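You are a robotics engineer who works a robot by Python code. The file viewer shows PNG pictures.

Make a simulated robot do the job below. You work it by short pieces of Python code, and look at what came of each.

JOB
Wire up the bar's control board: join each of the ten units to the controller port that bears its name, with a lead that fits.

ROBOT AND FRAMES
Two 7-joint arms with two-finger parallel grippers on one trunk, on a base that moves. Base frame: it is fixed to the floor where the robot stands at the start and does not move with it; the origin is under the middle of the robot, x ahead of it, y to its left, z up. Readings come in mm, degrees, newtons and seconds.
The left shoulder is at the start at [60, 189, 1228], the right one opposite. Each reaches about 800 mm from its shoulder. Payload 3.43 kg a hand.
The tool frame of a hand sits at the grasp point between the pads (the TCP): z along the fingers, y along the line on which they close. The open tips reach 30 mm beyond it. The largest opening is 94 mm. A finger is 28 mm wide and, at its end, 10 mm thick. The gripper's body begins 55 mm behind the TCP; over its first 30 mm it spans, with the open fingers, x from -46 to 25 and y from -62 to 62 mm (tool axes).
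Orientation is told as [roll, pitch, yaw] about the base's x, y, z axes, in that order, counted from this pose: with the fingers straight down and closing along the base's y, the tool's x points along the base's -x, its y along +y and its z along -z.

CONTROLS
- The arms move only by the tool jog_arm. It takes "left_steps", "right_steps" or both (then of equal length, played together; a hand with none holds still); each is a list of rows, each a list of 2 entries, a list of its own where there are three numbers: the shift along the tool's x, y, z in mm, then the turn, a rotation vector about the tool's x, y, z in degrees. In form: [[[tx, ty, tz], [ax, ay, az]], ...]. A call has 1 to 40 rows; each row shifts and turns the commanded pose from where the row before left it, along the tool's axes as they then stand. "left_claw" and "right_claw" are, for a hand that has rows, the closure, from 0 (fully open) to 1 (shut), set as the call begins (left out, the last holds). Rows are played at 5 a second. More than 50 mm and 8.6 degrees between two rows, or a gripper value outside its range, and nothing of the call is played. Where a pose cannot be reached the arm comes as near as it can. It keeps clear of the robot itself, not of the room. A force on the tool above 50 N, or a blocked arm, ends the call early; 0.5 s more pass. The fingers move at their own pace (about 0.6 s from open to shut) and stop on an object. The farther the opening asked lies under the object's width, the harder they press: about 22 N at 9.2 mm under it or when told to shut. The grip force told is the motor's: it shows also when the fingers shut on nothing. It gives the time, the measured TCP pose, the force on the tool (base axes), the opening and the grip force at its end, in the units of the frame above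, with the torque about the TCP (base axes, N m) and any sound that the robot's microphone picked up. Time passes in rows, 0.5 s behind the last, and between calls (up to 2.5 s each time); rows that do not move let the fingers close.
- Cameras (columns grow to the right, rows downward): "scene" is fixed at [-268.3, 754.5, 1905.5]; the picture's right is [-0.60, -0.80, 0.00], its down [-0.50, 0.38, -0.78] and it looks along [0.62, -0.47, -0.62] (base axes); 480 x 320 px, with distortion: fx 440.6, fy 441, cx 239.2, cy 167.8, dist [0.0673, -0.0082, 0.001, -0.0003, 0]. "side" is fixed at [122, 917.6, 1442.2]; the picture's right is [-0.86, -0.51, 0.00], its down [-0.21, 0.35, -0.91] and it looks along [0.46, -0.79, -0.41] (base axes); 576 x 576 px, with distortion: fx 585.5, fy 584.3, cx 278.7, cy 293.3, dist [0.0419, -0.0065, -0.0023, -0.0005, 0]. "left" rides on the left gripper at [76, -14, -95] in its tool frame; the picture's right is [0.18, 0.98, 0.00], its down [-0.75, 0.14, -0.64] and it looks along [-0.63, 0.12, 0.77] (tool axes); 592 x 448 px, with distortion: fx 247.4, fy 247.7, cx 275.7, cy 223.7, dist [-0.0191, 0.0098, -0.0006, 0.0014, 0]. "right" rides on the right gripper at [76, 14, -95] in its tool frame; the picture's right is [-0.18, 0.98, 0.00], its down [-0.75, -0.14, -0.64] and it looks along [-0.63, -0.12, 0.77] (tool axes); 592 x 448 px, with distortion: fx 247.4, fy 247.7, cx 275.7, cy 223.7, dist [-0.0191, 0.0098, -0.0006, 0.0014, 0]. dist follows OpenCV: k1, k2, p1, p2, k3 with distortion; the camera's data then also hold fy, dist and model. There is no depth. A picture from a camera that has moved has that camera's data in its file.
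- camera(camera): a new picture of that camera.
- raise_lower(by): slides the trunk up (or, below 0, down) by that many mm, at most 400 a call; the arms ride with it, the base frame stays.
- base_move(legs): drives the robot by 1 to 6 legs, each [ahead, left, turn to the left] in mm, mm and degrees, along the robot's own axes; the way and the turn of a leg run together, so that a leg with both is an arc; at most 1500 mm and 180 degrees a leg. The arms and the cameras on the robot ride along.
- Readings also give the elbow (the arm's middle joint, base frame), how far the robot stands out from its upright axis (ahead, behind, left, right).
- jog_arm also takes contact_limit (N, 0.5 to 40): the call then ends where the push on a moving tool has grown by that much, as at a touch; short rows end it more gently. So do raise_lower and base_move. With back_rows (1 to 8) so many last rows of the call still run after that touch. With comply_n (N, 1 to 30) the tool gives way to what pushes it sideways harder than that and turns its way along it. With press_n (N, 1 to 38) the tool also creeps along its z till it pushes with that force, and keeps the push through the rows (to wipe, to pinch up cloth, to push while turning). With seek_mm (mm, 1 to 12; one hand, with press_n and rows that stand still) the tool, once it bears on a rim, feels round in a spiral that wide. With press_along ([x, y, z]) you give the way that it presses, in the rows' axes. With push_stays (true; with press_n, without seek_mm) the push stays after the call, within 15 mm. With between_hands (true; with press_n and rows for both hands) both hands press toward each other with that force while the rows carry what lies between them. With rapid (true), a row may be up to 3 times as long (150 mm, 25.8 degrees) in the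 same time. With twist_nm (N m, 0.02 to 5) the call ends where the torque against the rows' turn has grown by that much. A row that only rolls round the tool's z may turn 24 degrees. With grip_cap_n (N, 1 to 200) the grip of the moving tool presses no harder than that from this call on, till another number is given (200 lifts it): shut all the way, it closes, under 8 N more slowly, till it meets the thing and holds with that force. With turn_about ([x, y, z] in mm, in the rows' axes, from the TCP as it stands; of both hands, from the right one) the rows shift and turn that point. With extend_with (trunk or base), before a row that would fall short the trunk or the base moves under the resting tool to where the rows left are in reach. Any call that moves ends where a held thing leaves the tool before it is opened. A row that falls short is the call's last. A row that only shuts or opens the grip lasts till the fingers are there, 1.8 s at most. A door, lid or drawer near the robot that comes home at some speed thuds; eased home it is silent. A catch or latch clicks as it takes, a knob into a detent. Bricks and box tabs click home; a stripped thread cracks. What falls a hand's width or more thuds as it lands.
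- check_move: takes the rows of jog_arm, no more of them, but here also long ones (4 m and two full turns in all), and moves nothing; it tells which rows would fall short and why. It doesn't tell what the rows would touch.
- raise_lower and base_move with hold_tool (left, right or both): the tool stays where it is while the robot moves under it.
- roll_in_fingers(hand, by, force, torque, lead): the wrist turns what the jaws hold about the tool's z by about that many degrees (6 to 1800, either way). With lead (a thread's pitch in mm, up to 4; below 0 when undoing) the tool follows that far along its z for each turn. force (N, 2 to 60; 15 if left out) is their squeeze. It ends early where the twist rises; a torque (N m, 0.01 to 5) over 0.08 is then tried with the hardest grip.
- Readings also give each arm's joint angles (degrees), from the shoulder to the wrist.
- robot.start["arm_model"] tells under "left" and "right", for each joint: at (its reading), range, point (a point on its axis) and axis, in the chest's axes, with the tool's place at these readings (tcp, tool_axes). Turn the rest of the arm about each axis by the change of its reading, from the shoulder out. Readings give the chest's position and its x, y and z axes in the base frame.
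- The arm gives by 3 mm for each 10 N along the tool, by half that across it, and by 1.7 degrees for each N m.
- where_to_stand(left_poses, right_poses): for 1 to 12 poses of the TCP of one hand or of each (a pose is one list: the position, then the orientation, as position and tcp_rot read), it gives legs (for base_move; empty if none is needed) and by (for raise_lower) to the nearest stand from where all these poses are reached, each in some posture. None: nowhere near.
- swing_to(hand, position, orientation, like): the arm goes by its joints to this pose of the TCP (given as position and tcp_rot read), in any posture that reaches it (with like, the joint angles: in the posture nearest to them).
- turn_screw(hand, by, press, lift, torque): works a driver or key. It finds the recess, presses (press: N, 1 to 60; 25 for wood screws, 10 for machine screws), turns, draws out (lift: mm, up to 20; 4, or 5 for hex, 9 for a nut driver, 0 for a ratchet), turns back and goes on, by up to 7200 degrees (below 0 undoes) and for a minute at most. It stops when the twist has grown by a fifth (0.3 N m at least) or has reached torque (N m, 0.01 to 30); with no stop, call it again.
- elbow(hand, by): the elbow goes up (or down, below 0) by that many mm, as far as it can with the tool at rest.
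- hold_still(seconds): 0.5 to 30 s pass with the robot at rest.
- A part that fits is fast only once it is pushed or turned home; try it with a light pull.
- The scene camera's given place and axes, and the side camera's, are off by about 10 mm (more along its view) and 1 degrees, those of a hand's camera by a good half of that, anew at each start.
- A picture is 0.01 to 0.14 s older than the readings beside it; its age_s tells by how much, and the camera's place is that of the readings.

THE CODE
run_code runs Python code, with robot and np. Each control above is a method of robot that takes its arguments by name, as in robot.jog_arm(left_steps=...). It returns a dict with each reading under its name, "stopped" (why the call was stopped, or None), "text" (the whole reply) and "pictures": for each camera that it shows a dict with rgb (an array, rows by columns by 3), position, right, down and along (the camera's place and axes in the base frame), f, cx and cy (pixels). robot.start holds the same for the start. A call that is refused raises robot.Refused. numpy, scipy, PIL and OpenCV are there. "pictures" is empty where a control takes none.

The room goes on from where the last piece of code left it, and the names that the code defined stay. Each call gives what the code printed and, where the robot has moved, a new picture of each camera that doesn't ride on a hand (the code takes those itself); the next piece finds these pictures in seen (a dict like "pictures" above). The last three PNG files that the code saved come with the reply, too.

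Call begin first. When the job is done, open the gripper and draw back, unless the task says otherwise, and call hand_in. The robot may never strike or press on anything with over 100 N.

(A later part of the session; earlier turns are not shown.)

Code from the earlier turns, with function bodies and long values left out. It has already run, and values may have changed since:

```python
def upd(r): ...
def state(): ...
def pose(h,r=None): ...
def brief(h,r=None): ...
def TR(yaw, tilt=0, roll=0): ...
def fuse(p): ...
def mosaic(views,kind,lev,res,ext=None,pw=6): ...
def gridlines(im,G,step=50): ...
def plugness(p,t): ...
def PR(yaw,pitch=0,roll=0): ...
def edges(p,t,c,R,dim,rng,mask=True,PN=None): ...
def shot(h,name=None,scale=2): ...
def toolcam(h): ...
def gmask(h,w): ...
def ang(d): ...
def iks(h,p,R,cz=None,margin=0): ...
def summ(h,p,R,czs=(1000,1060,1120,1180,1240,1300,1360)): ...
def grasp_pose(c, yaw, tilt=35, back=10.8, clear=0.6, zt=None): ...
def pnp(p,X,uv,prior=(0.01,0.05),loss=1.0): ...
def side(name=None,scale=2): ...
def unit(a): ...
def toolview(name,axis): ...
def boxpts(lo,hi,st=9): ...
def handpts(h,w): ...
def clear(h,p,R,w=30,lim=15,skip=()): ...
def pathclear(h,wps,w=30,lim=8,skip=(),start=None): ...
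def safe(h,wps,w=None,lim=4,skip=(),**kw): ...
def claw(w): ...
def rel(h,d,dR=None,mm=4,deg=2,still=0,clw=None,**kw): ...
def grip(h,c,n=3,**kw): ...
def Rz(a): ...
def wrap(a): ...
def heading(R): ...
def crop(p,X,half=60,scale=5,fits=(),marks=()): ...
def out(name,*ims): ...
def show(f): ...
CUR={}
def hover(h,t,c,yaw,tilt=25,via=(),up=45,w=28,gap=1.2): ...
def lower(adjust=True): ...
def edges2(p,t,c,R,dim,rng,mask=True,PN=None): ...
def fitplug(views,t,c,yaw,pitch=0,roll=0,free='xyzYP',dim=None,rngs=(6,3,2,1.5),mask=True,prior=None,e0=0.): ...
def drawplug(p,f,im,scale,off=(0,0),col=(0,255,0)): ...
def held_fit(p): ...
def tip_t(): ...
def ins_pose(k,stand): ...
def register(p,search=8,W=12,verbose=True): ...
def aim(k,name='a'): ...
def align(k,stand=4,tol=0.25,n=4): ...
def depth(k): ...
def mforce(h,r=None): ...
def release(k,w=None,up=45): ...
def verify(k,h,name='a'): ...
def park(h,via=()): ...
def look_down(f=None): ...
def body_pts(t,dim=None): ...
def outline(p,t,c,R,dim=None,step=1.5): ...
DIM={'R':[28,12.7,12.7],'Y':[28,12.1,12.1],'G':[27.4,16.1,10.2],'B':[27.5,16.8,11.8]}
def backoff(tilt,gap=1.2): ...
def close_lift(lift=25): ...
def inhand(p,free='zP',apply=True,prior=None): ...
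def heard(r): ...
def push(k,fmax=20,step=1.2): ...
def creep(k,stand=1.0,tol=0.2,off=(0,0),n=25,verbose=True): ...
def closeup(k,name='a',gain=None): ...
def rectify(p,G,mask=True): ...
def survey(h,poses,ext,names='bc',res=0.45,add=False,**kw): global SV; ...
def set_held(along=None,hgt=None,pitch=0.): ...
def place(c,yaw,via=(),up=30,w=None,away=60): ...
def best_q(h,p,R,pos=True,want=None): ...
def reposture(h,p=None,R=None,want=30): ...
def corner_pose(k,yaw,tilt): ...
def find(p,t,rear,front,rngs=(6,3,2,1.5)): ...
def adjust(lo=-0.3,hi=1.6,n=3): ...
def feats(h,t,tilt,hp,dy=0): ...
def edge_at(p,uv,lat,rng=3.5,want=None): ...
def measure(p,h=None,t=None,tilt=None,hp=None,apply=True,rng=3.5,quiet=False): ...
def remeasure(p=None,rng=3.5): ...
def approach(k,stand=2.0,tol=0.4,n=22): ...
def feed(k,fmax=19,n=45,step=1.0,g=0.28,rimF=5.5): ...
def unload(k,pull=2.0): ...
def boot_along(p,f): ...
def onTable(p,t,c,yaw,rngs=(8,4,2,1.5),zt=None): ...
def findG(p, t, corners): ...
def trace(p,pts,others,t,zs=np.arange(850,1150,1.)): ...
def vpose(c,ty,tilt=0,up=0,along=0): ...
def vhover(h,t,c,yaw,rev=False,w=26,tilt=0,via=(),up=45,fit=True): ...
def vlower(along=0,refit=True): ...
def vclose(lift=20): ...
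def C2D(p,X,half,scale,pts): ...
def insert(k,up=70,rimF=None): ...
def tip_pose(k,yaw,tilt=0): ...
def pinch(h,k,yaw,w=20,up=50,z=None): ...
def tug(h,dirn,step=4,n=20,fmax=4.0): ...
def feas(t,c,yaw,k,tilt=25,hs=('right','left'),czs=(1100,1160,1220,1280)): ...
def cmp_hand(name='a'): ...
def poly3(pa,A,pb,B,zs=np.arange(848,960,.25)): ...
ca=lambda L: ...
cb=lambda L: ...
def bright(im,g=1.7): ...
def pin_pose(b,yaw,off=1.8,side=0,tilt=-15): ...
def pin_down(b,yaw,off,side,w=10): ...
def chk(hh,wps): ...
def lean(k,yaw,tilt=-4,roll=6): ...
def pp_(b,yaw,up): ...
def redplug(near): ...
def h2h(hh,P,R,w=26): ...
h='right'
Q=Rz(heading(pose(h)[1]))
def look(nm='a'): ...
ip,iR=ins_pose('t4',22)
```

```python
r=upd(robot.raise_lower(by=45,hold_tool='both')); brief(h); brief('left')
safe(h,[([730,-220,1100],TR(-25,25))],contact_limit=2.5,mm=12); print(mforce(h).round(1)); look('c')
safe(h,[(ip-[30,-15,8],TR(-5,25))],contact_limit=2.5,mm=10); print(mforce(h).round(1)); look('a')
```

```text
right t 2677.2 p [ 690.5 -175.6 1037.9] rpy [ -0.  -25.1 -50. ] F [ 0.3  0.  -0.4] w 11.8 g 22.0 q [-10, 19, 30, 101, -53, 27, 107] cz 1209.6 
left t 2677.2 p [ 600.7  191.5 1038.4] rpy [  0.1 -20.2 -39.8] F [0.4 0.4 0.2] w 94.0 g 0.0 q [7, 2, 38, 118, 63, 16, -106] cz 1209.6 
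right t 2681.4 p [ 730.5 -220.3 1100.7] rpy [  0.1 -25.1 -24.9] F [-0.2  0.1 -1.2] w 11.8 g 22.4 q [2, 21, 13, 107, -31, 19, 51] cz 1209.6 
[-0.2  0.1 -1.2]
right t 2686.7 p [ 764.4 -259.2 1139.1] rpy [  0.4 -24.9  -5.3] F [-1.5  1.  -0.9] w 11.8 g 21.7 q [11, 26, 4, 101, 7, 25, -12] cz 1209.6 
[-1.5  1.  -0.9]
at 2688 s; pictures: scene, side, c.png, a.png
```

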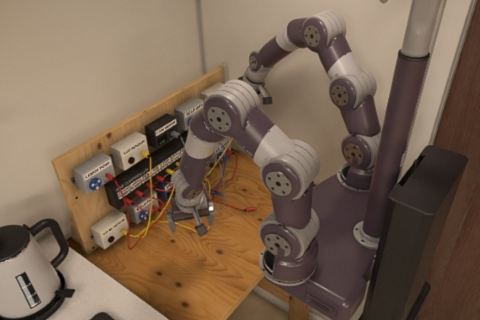

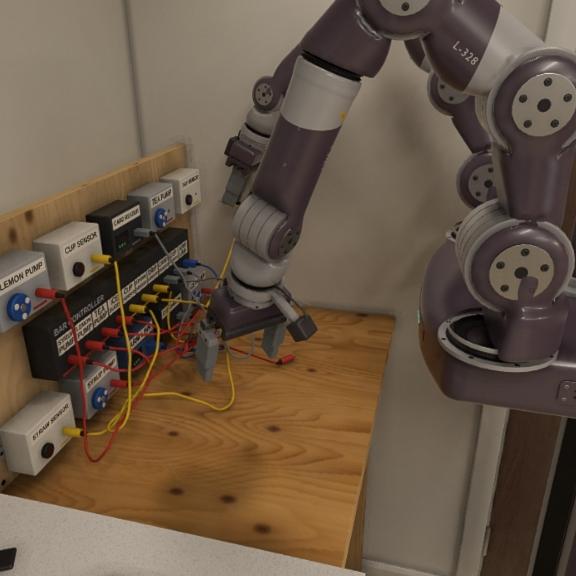

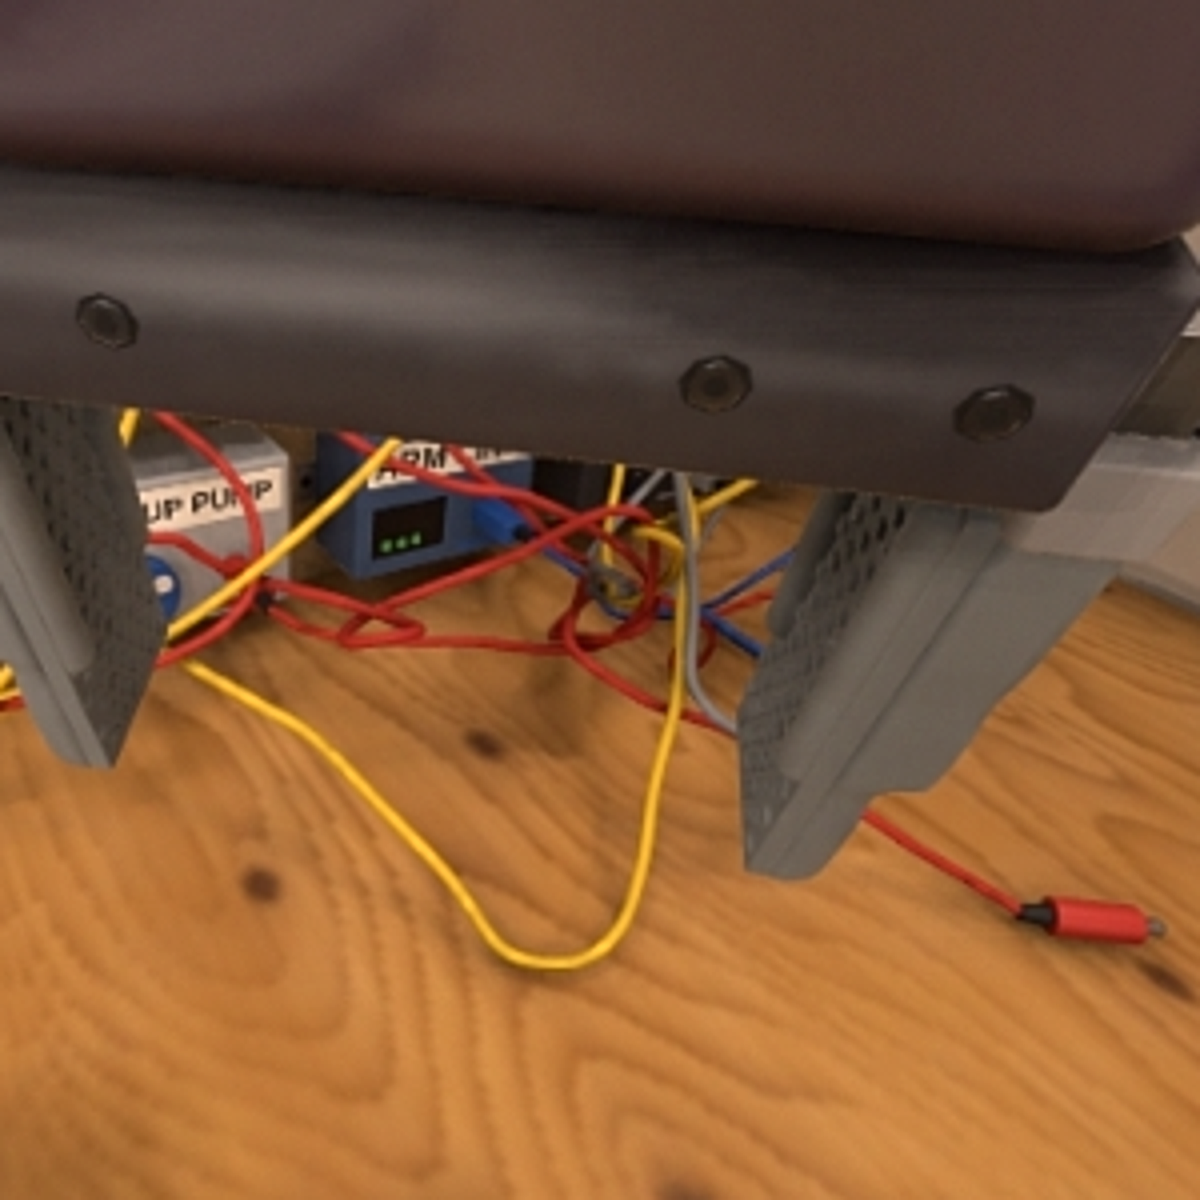

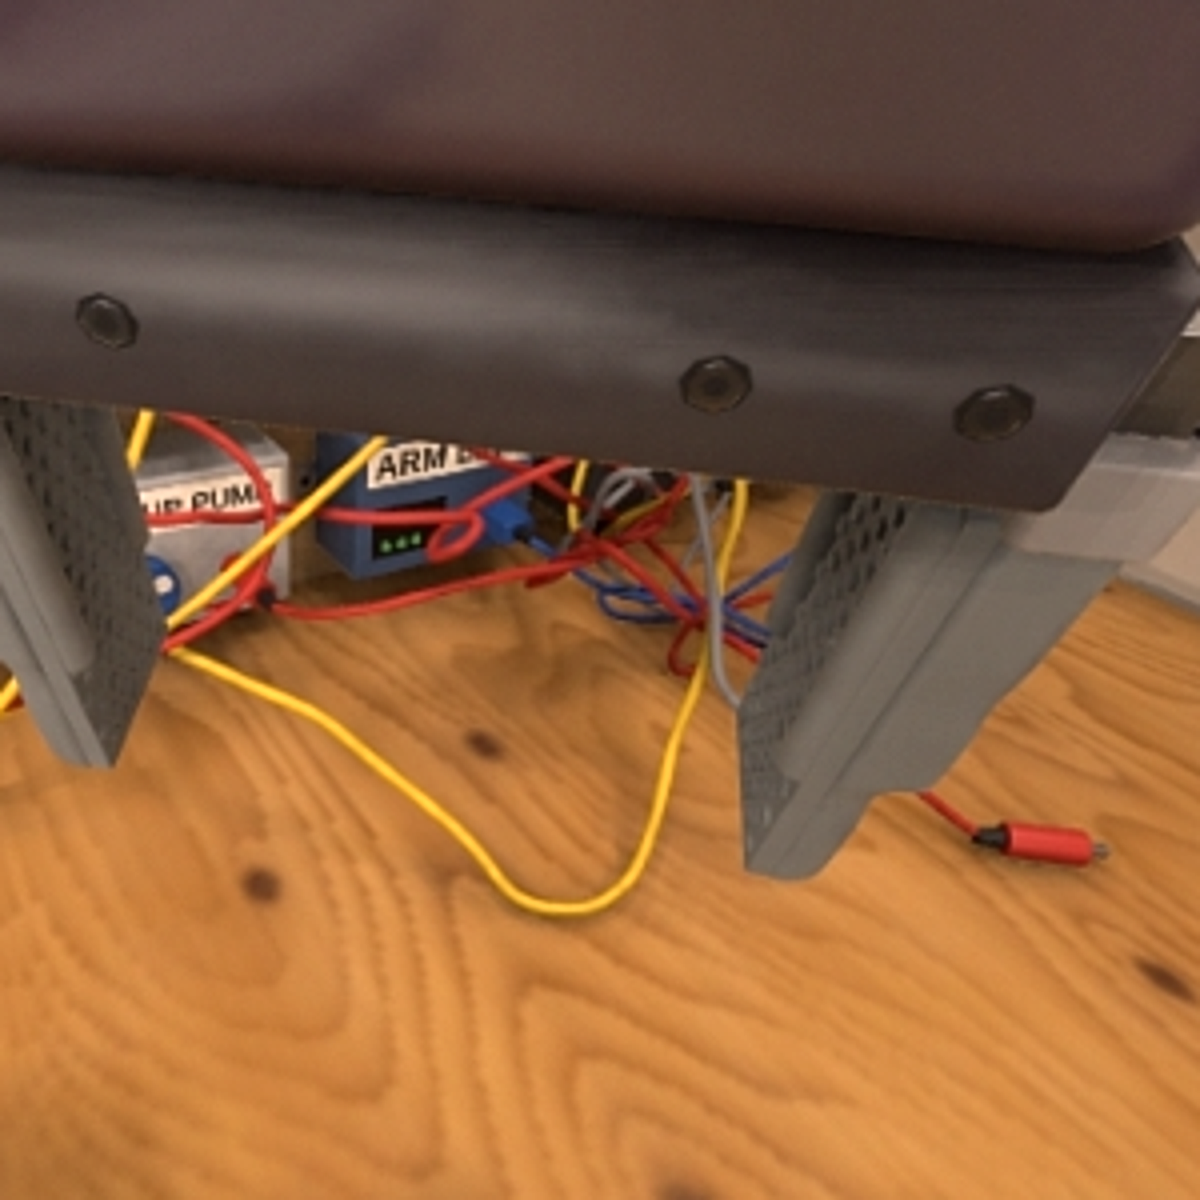

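```python
r=upd(robot.hold_still(seconds=2)); print(mforce(h).round(2))
safe('left',[([610,60,1090],TR(-15,25))],contact_limit=3,mm=25); state(); pl=shot('left','b'); out('a',bright(crop(pl,[770,-20,940],120,5),1.3))
```

```text
[-0.23  0.93 -0.8 ]
left t 2699.5 p [ 611.    58.8 1089.3] rpy [  0.1 -25.  -15.1] F [-0.  -1.1  0.2] w 94.0 g 0.0 q [-26, 23, -10, 143, 98, -5, -87] cz 1211.3
at 2701 s; pictures: scene, side, b.png, a.png
```

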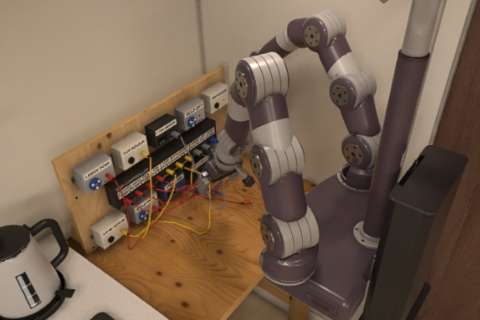

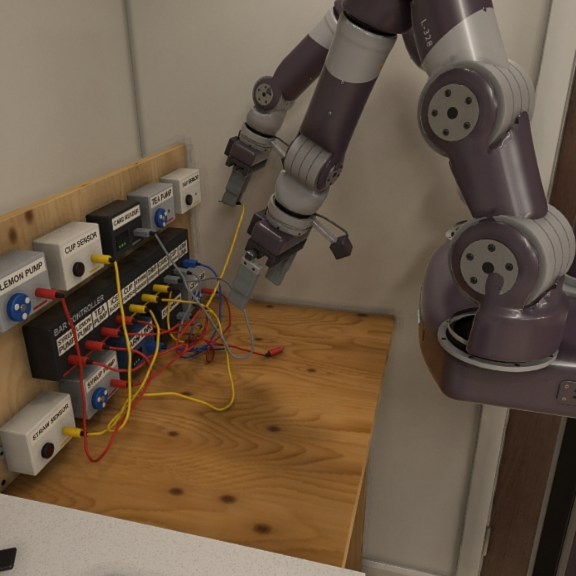

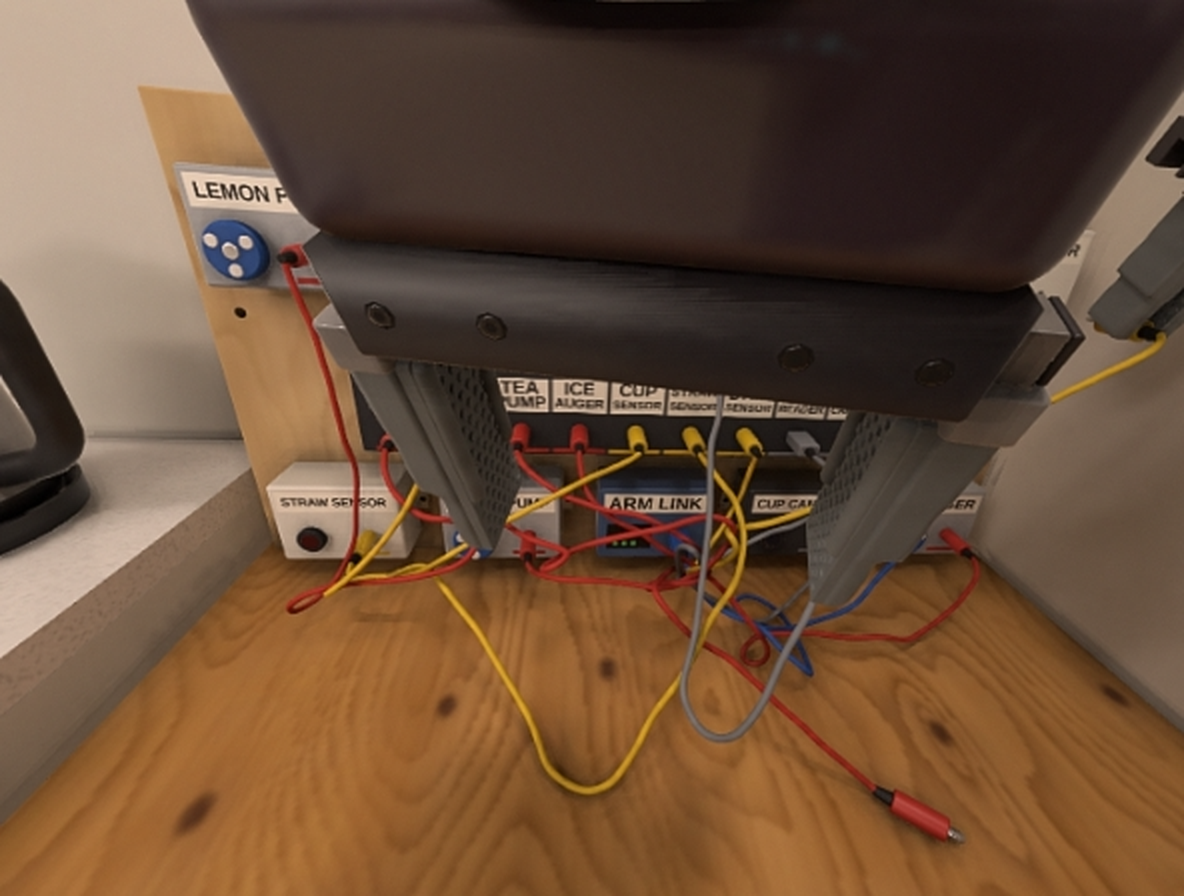

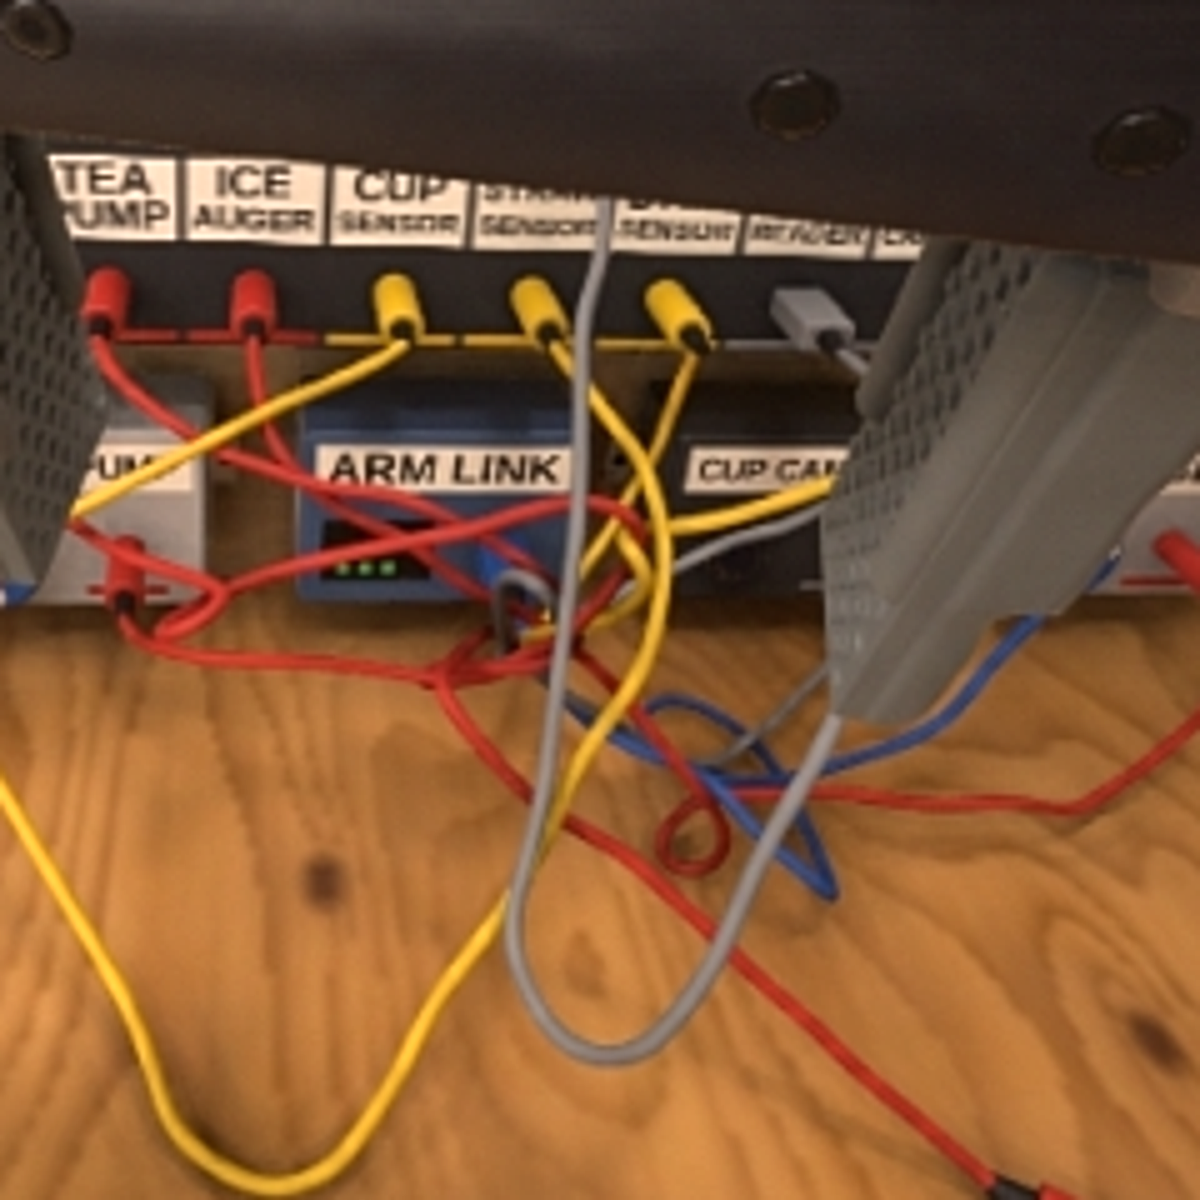

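```python
safe(h,[(ip-[12,0,0],iR),(ip,iR)],contact_limit=2.5,mm=8); r=upd(robot.hold_still(seconds=1.5)); print(mforce(h).round(2)); state(); aim('t4','c'); cmp_hand(); measure(CUR['pic'],apply=False)
pl=shot('left'); out('b',bright(crop(pl,[770,-20,940],120,5),1.3))
```

```text
right t 2704.3 p [ 795.  -273.6 1145.4] rpy [ -0.4 -24.9   0.2] F [ 0.5  1.2 -1.2] w 11.8 g 21.8 q [13, 31, 2, 92, 10, 30, -21] cz 1211.3 
[-0.07  1.26 -0.83]
register n 77 med 0.15 dtcp [-0.76  0.35 -0.1 ] drot [ 0.03  0.07 -0.04]
socket - tip [21.84 -0.88  1.77] axis yaw 0.0 pitch -0.1
measure: h 6.27 pitch 1.6 (was 6.76 0.0) contrast 75 37  tip dz 0.28
at 2708 s; pictures: scene, side, c.png, a.png, b.png
```

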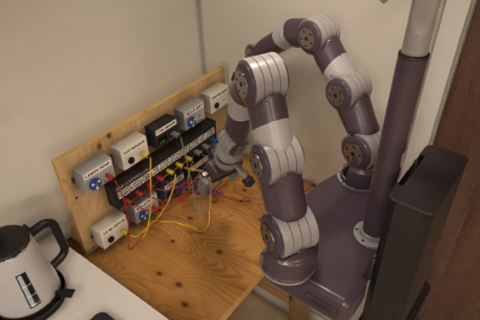

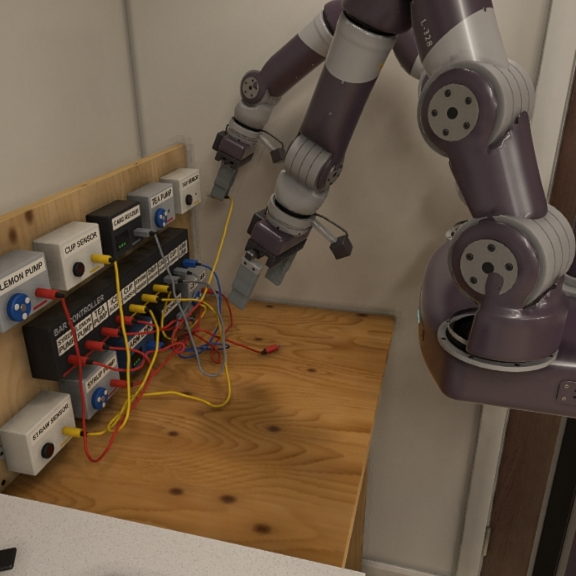

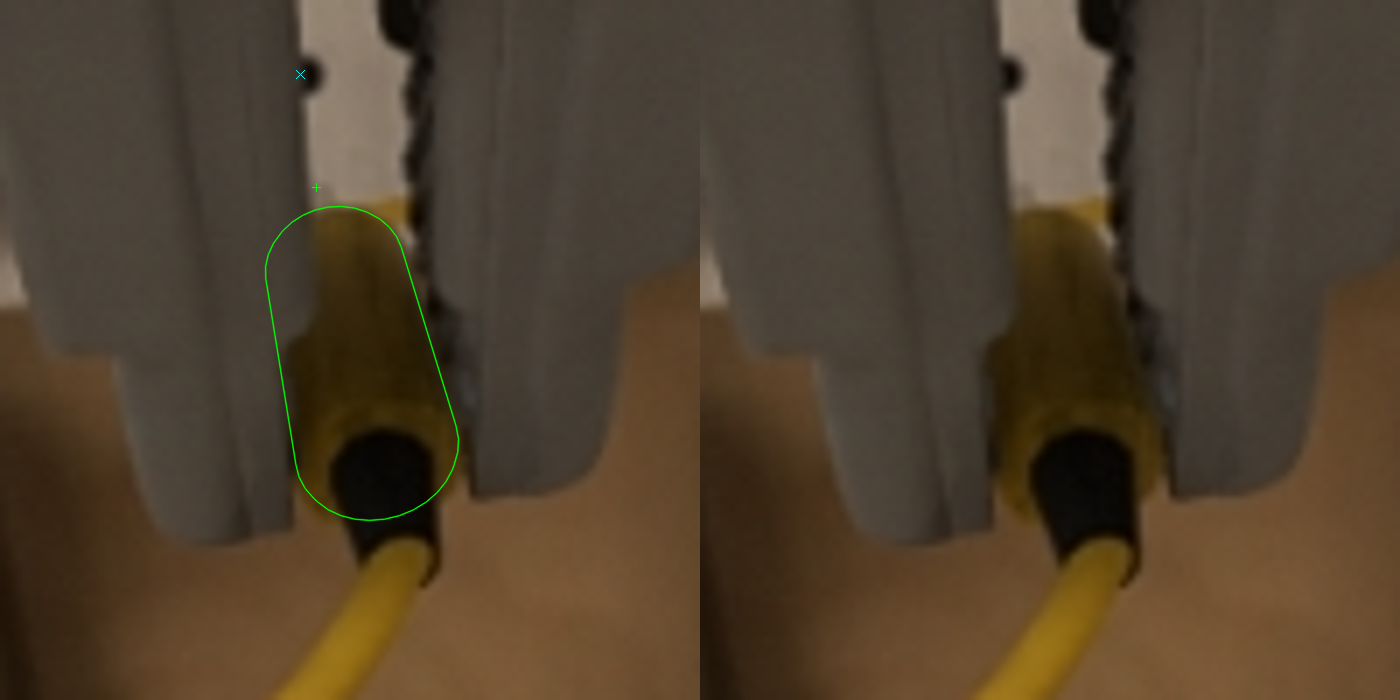

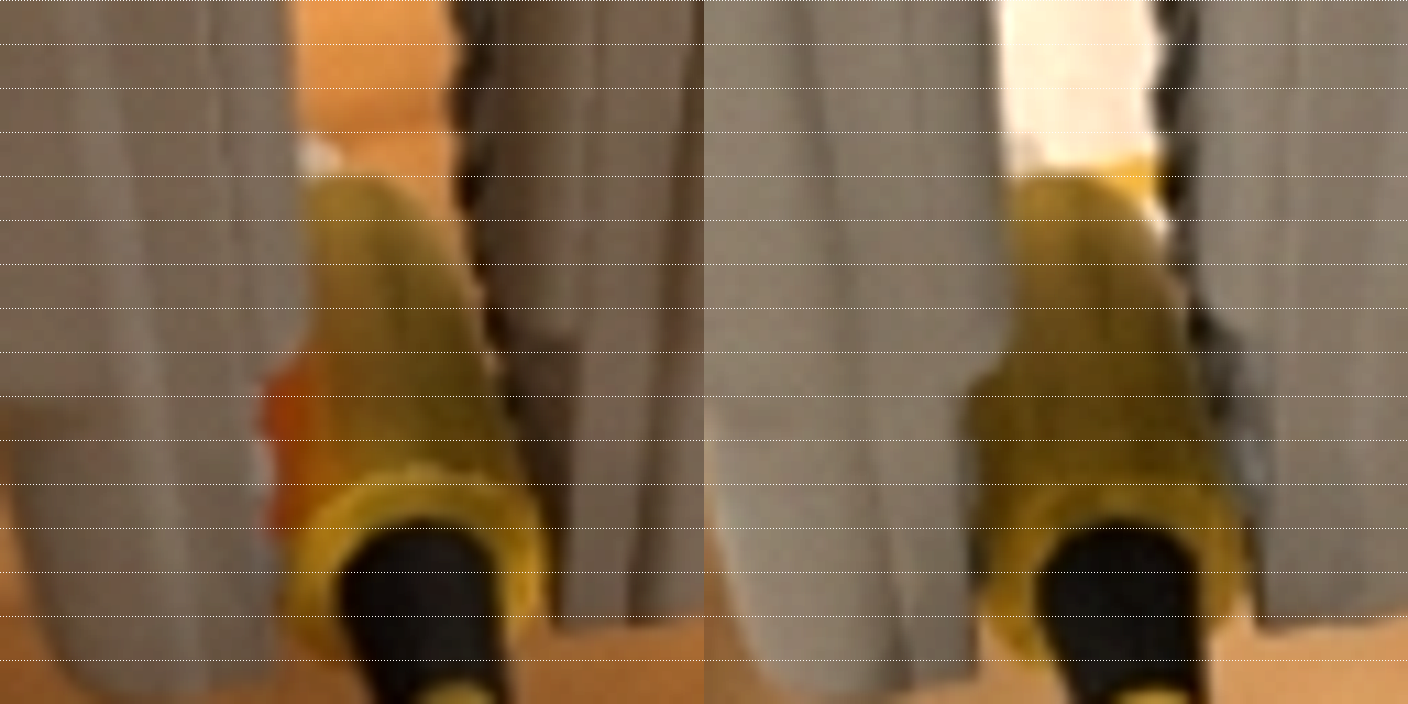

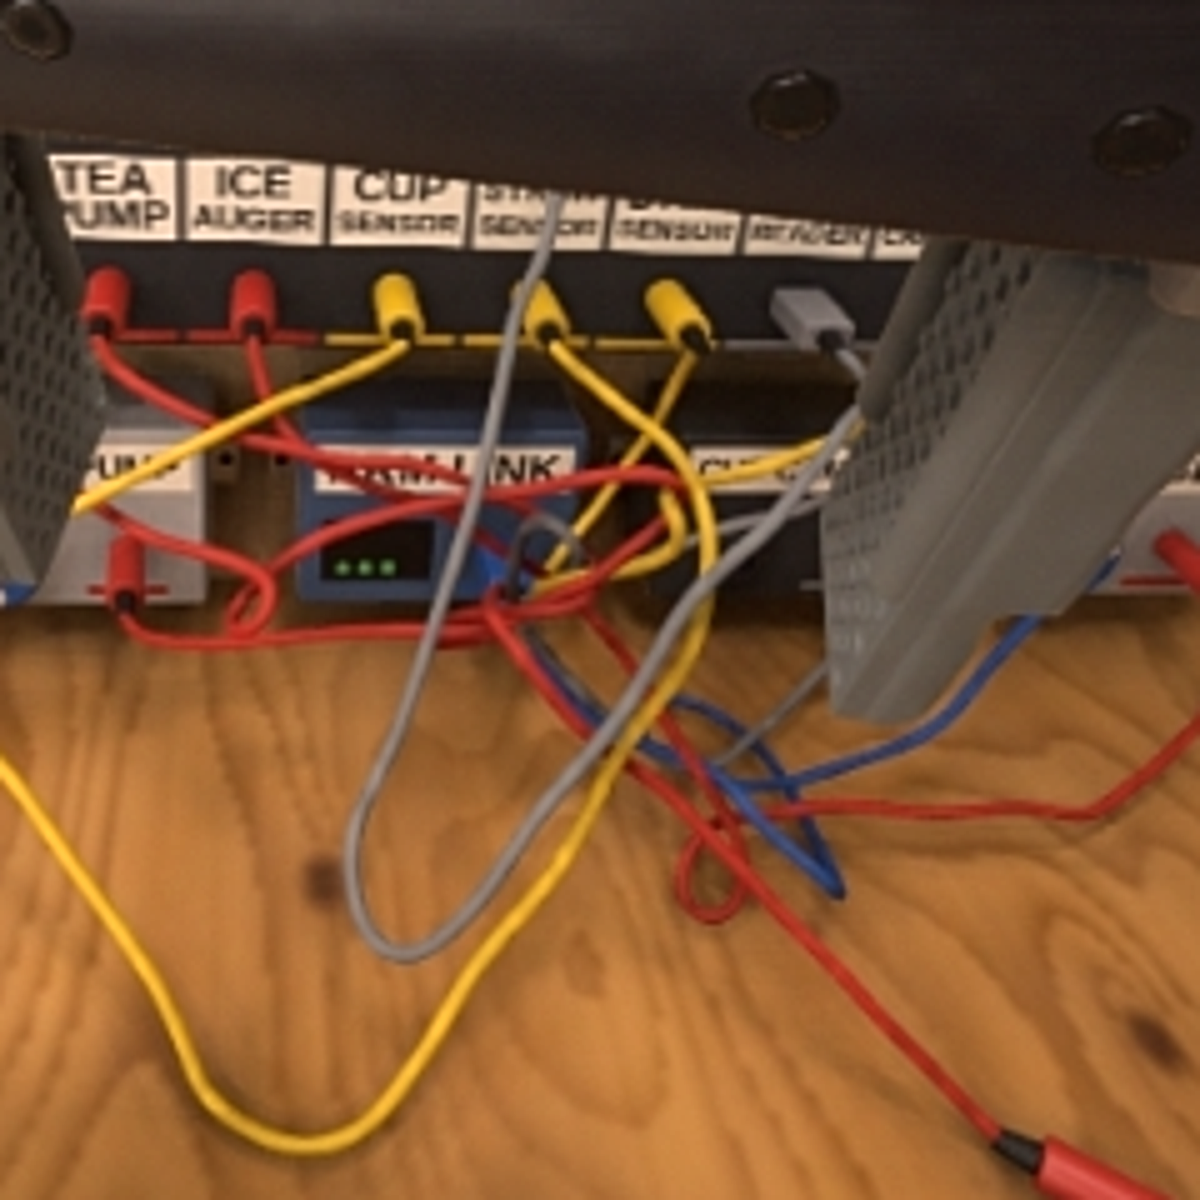

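```python
mforce0=mforce
def insert_b(k,up=50):
    global mforce
    h=CUR['h']; approach(k); closeup(k,'c'); upd(robot.hold_still(seconds=2)); F0=mforce0(h).copy(); print('bias',F0.round(2))
    if np.abs(F0).max()>3: return False
    mforce=lambda hh: mforce0(hh)-F0
    try:
        res=feed(k,rimF=6); print(res); brief(h)
        if res!='snap': closeup(k); return False
        unload(k)
    finally: mforce=mforce0
    release(k,up=up); return True
set_held(13.3,6.5,0.7)
print(insert_b('t4'))
```

```text
approach [[21.8, -0.9, 1.7], [11.5, 0.5, -1.4], [7.0, 0.1, 0.8], [4.8, -0.2, 0.2], [3.0, -0.5, 0.4], [3.1, -0.3, -0.1], [2.0, 0.2, -0.2]] rot err 0.5
bias [-0.2   1.34 -0.95]
[0,0,0][-1.3,0.3,-0.1] [0,0,0][0.5,0.6,0.6] [0,0,0][1.8,0.2,0.2] [0,0,0][1.6,0.2,0.3] [0,0,0][2.3,0.6,-0.1] [-1,0,-2][3.3,0.2,-0.3] [-2,0,-2][4.1,0.2,-0.3] [-2,0,-1][4.7,0.2,-0.3] [-4,0,0][5.5,0.2,-0.4] [-4,0,0][5.5,0.2,-0.4] [-3,-1,0][7.8,0.2,-0.4] [-3,-1,0][8.5,0.2,-0.4] [-4,0,1][8.7,0.2,-0.4] [-6,0,3][9.1,0.1,-0.4] [-6,0,1][9.4,0.2,-0.4] [-7,2,0][9.7,0.2,-0.4] [-9,0,0][10.2,0.1,-0.4] [-11,0,0][10.8,0.2,-0.4] [-12,-1,-1][11.1,0.2,-0.4] [-9,-1,0][13.4,0.2,-0.5] [-9,0,0][14.7,0.2,-0.5]SNAP [-11,0,0][15.1,0.2,-0.5] [-12,-1,-1][15.1,0.1,-0.4] [-14,0,-1][15.0,0.1,-0.5] [-16,0,-1][15.0,0.1,-0.5]
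['heard: snap']
snap
right t 2741.3 p [ 832.1 -274.1 1147.2] rpy [  0.  -23.6  -0.2] F [-16.5   0.8  -1.3] w 11.8 g 22.3 q [12, 40, -1, 79, 8, 39, -17] cz 1210.6 
pull test [ 2.8 -0.4 -1.7] depth [15.05  0.07 -0.41] was [15.02  0.1  -0.47] []
right t 2747.6 p [ 830.9 -273.7 1147.2] rpy [ -0.  -24.4  -0.1] F [-0.3  0.5  0. ] w 22.0 g 0.0 q [12, 39, 0, 81, 8, 37, -18] cz 1210.6 
right t 2751.6 p [ 792.6 -274.1 1197.4] rpy [ -0.  -24.4   0. ] F [-0.1  0.  -0.2] w 22.0 g 0.0 q [13, 29, -1, 88, 8, 40, -19] cz 1210.6 
register n 73 med 0.11 dtcp [-0.11 -0.2   0.42] drot [-0.05  0.09 -0.1 ]
seat gap -0.6
True
at 2752 s; pictures: scene, side, c.png, a.png, b.png
```

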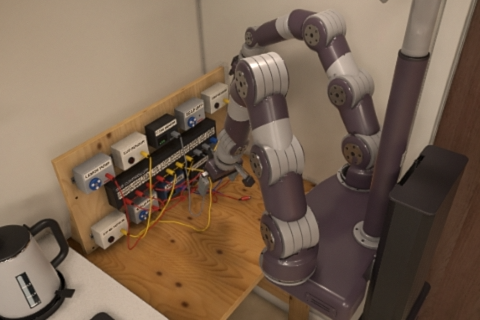

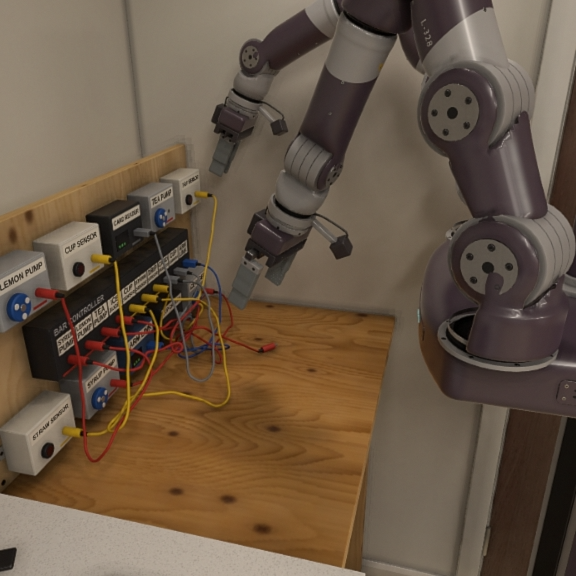

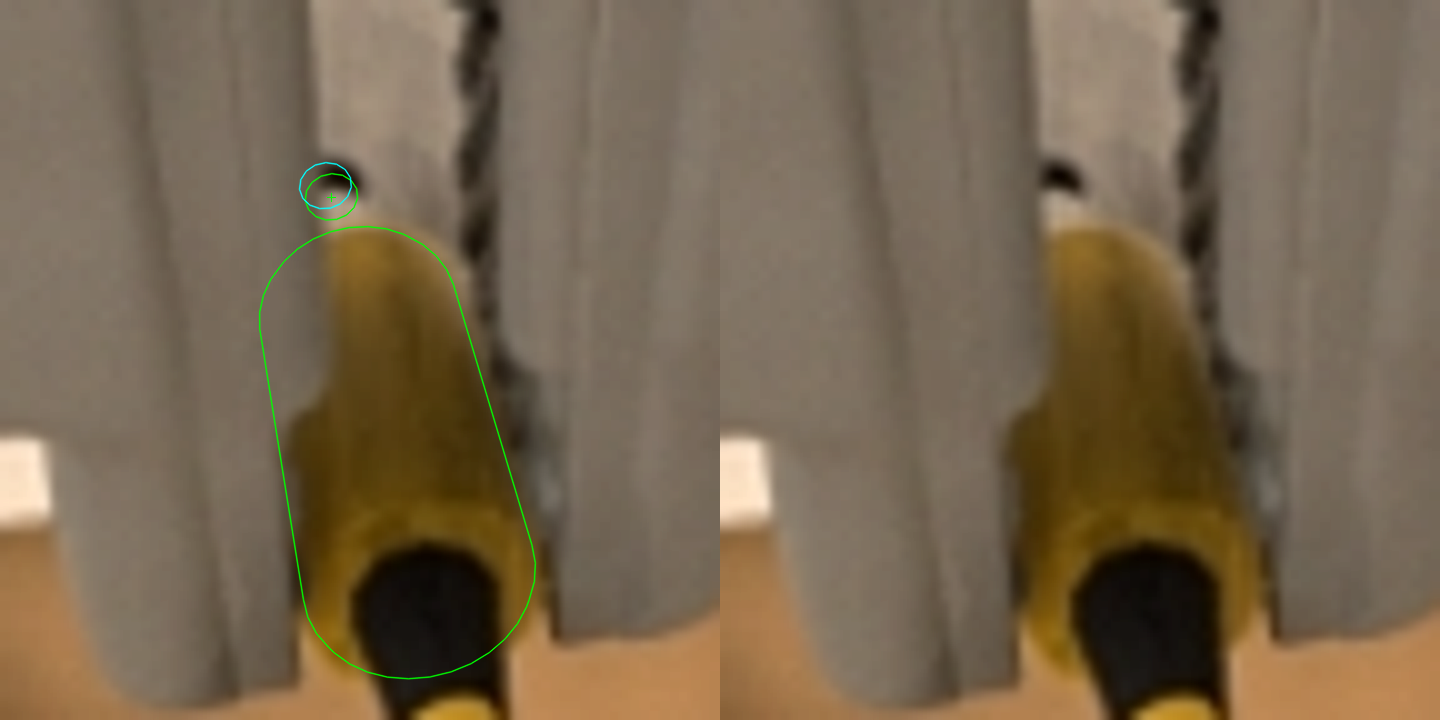

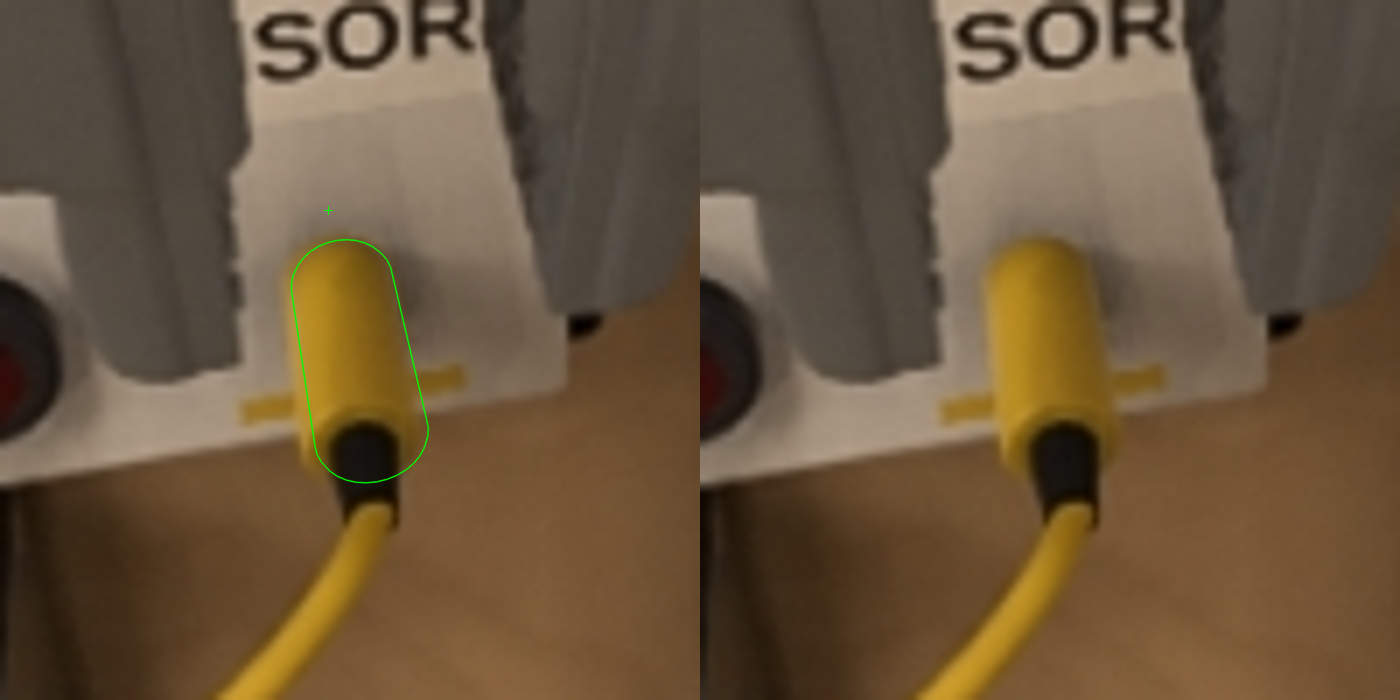

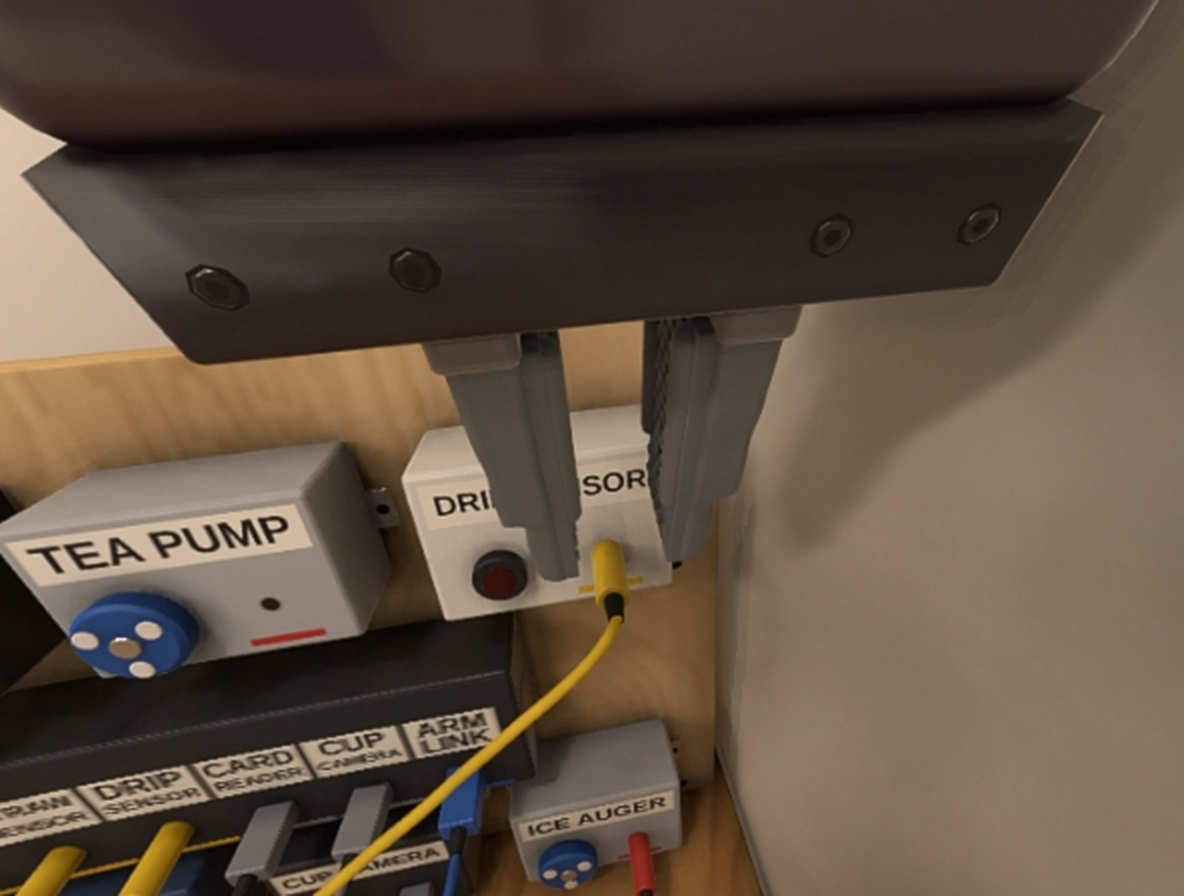

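```python
safe('right',[([680,-255,1190],TR(0,15)),([600,-230,1130],TR(0,5))],contact_limit=3,mm=25)
state(); pl1=shot('left'); out('c',bright(crop(pl1,[760,-20,920],130,5),1.3))
safe('left',[([600,190,1060],TR(-40,20)),([580,220,1080],TR(-20,5))],contact_limit=3,mm=25)
r=upd(robot.raise_lower(by=-55)); brief('left'); brief('right')
survey('right',[([620,-110,1020],TR(15,5))],(540,860,-260,160),names='b',res=0.35)
```

```text
right t 2761.3 p [ 599.  -232.3 1130.6] rpy [ 0.1 -5.  -0.2] F [0.1 0.6 0.5] w 22.0 g 0.1 q [11, 8, 9, 121, 1, 38, -12] cz 1211.0 
left t 2770.0 p [ 580.7  220.5 1078.9] rpy [  0.5  -4.9 -20.1] F [0.1 0.2 0.1] w 94.0 g 0.0 q [4, 16, 0, 135, 4, 24, -28] cz 1210.0 
left t 2771.3 p [ 580.5  220.7 1025.4] rpy [  0.2  -4.9 -20.1] F [ 0.3 -0.1 -0.3] w 94.0 g 0.0 q [4, 16, 0, 135, 4, 24, -28] cz 1156.7 
right t 2771.3 p [ 599.  -232.1 1075.8] rpy [ 0.  -4.9 -0.3] F [-0.2 -0.3  0.4] w 22.0 g 0.1 q [11, 11, 2, 125, 1, 37, -12] cz 1156.7 
[1054]
right t 2773.4 p [ 618.6 -110.7 1019.2] rpy [-0.1 -5.  15.1] F [ 0.3 -0.1 -0.8] w 93.6 g 0.1 q [-10, 19, 7, 122, 1, 28, -6] cz 1156.7
at 2773 s; pictures: scene, side, c.png, b.png, a.png
```

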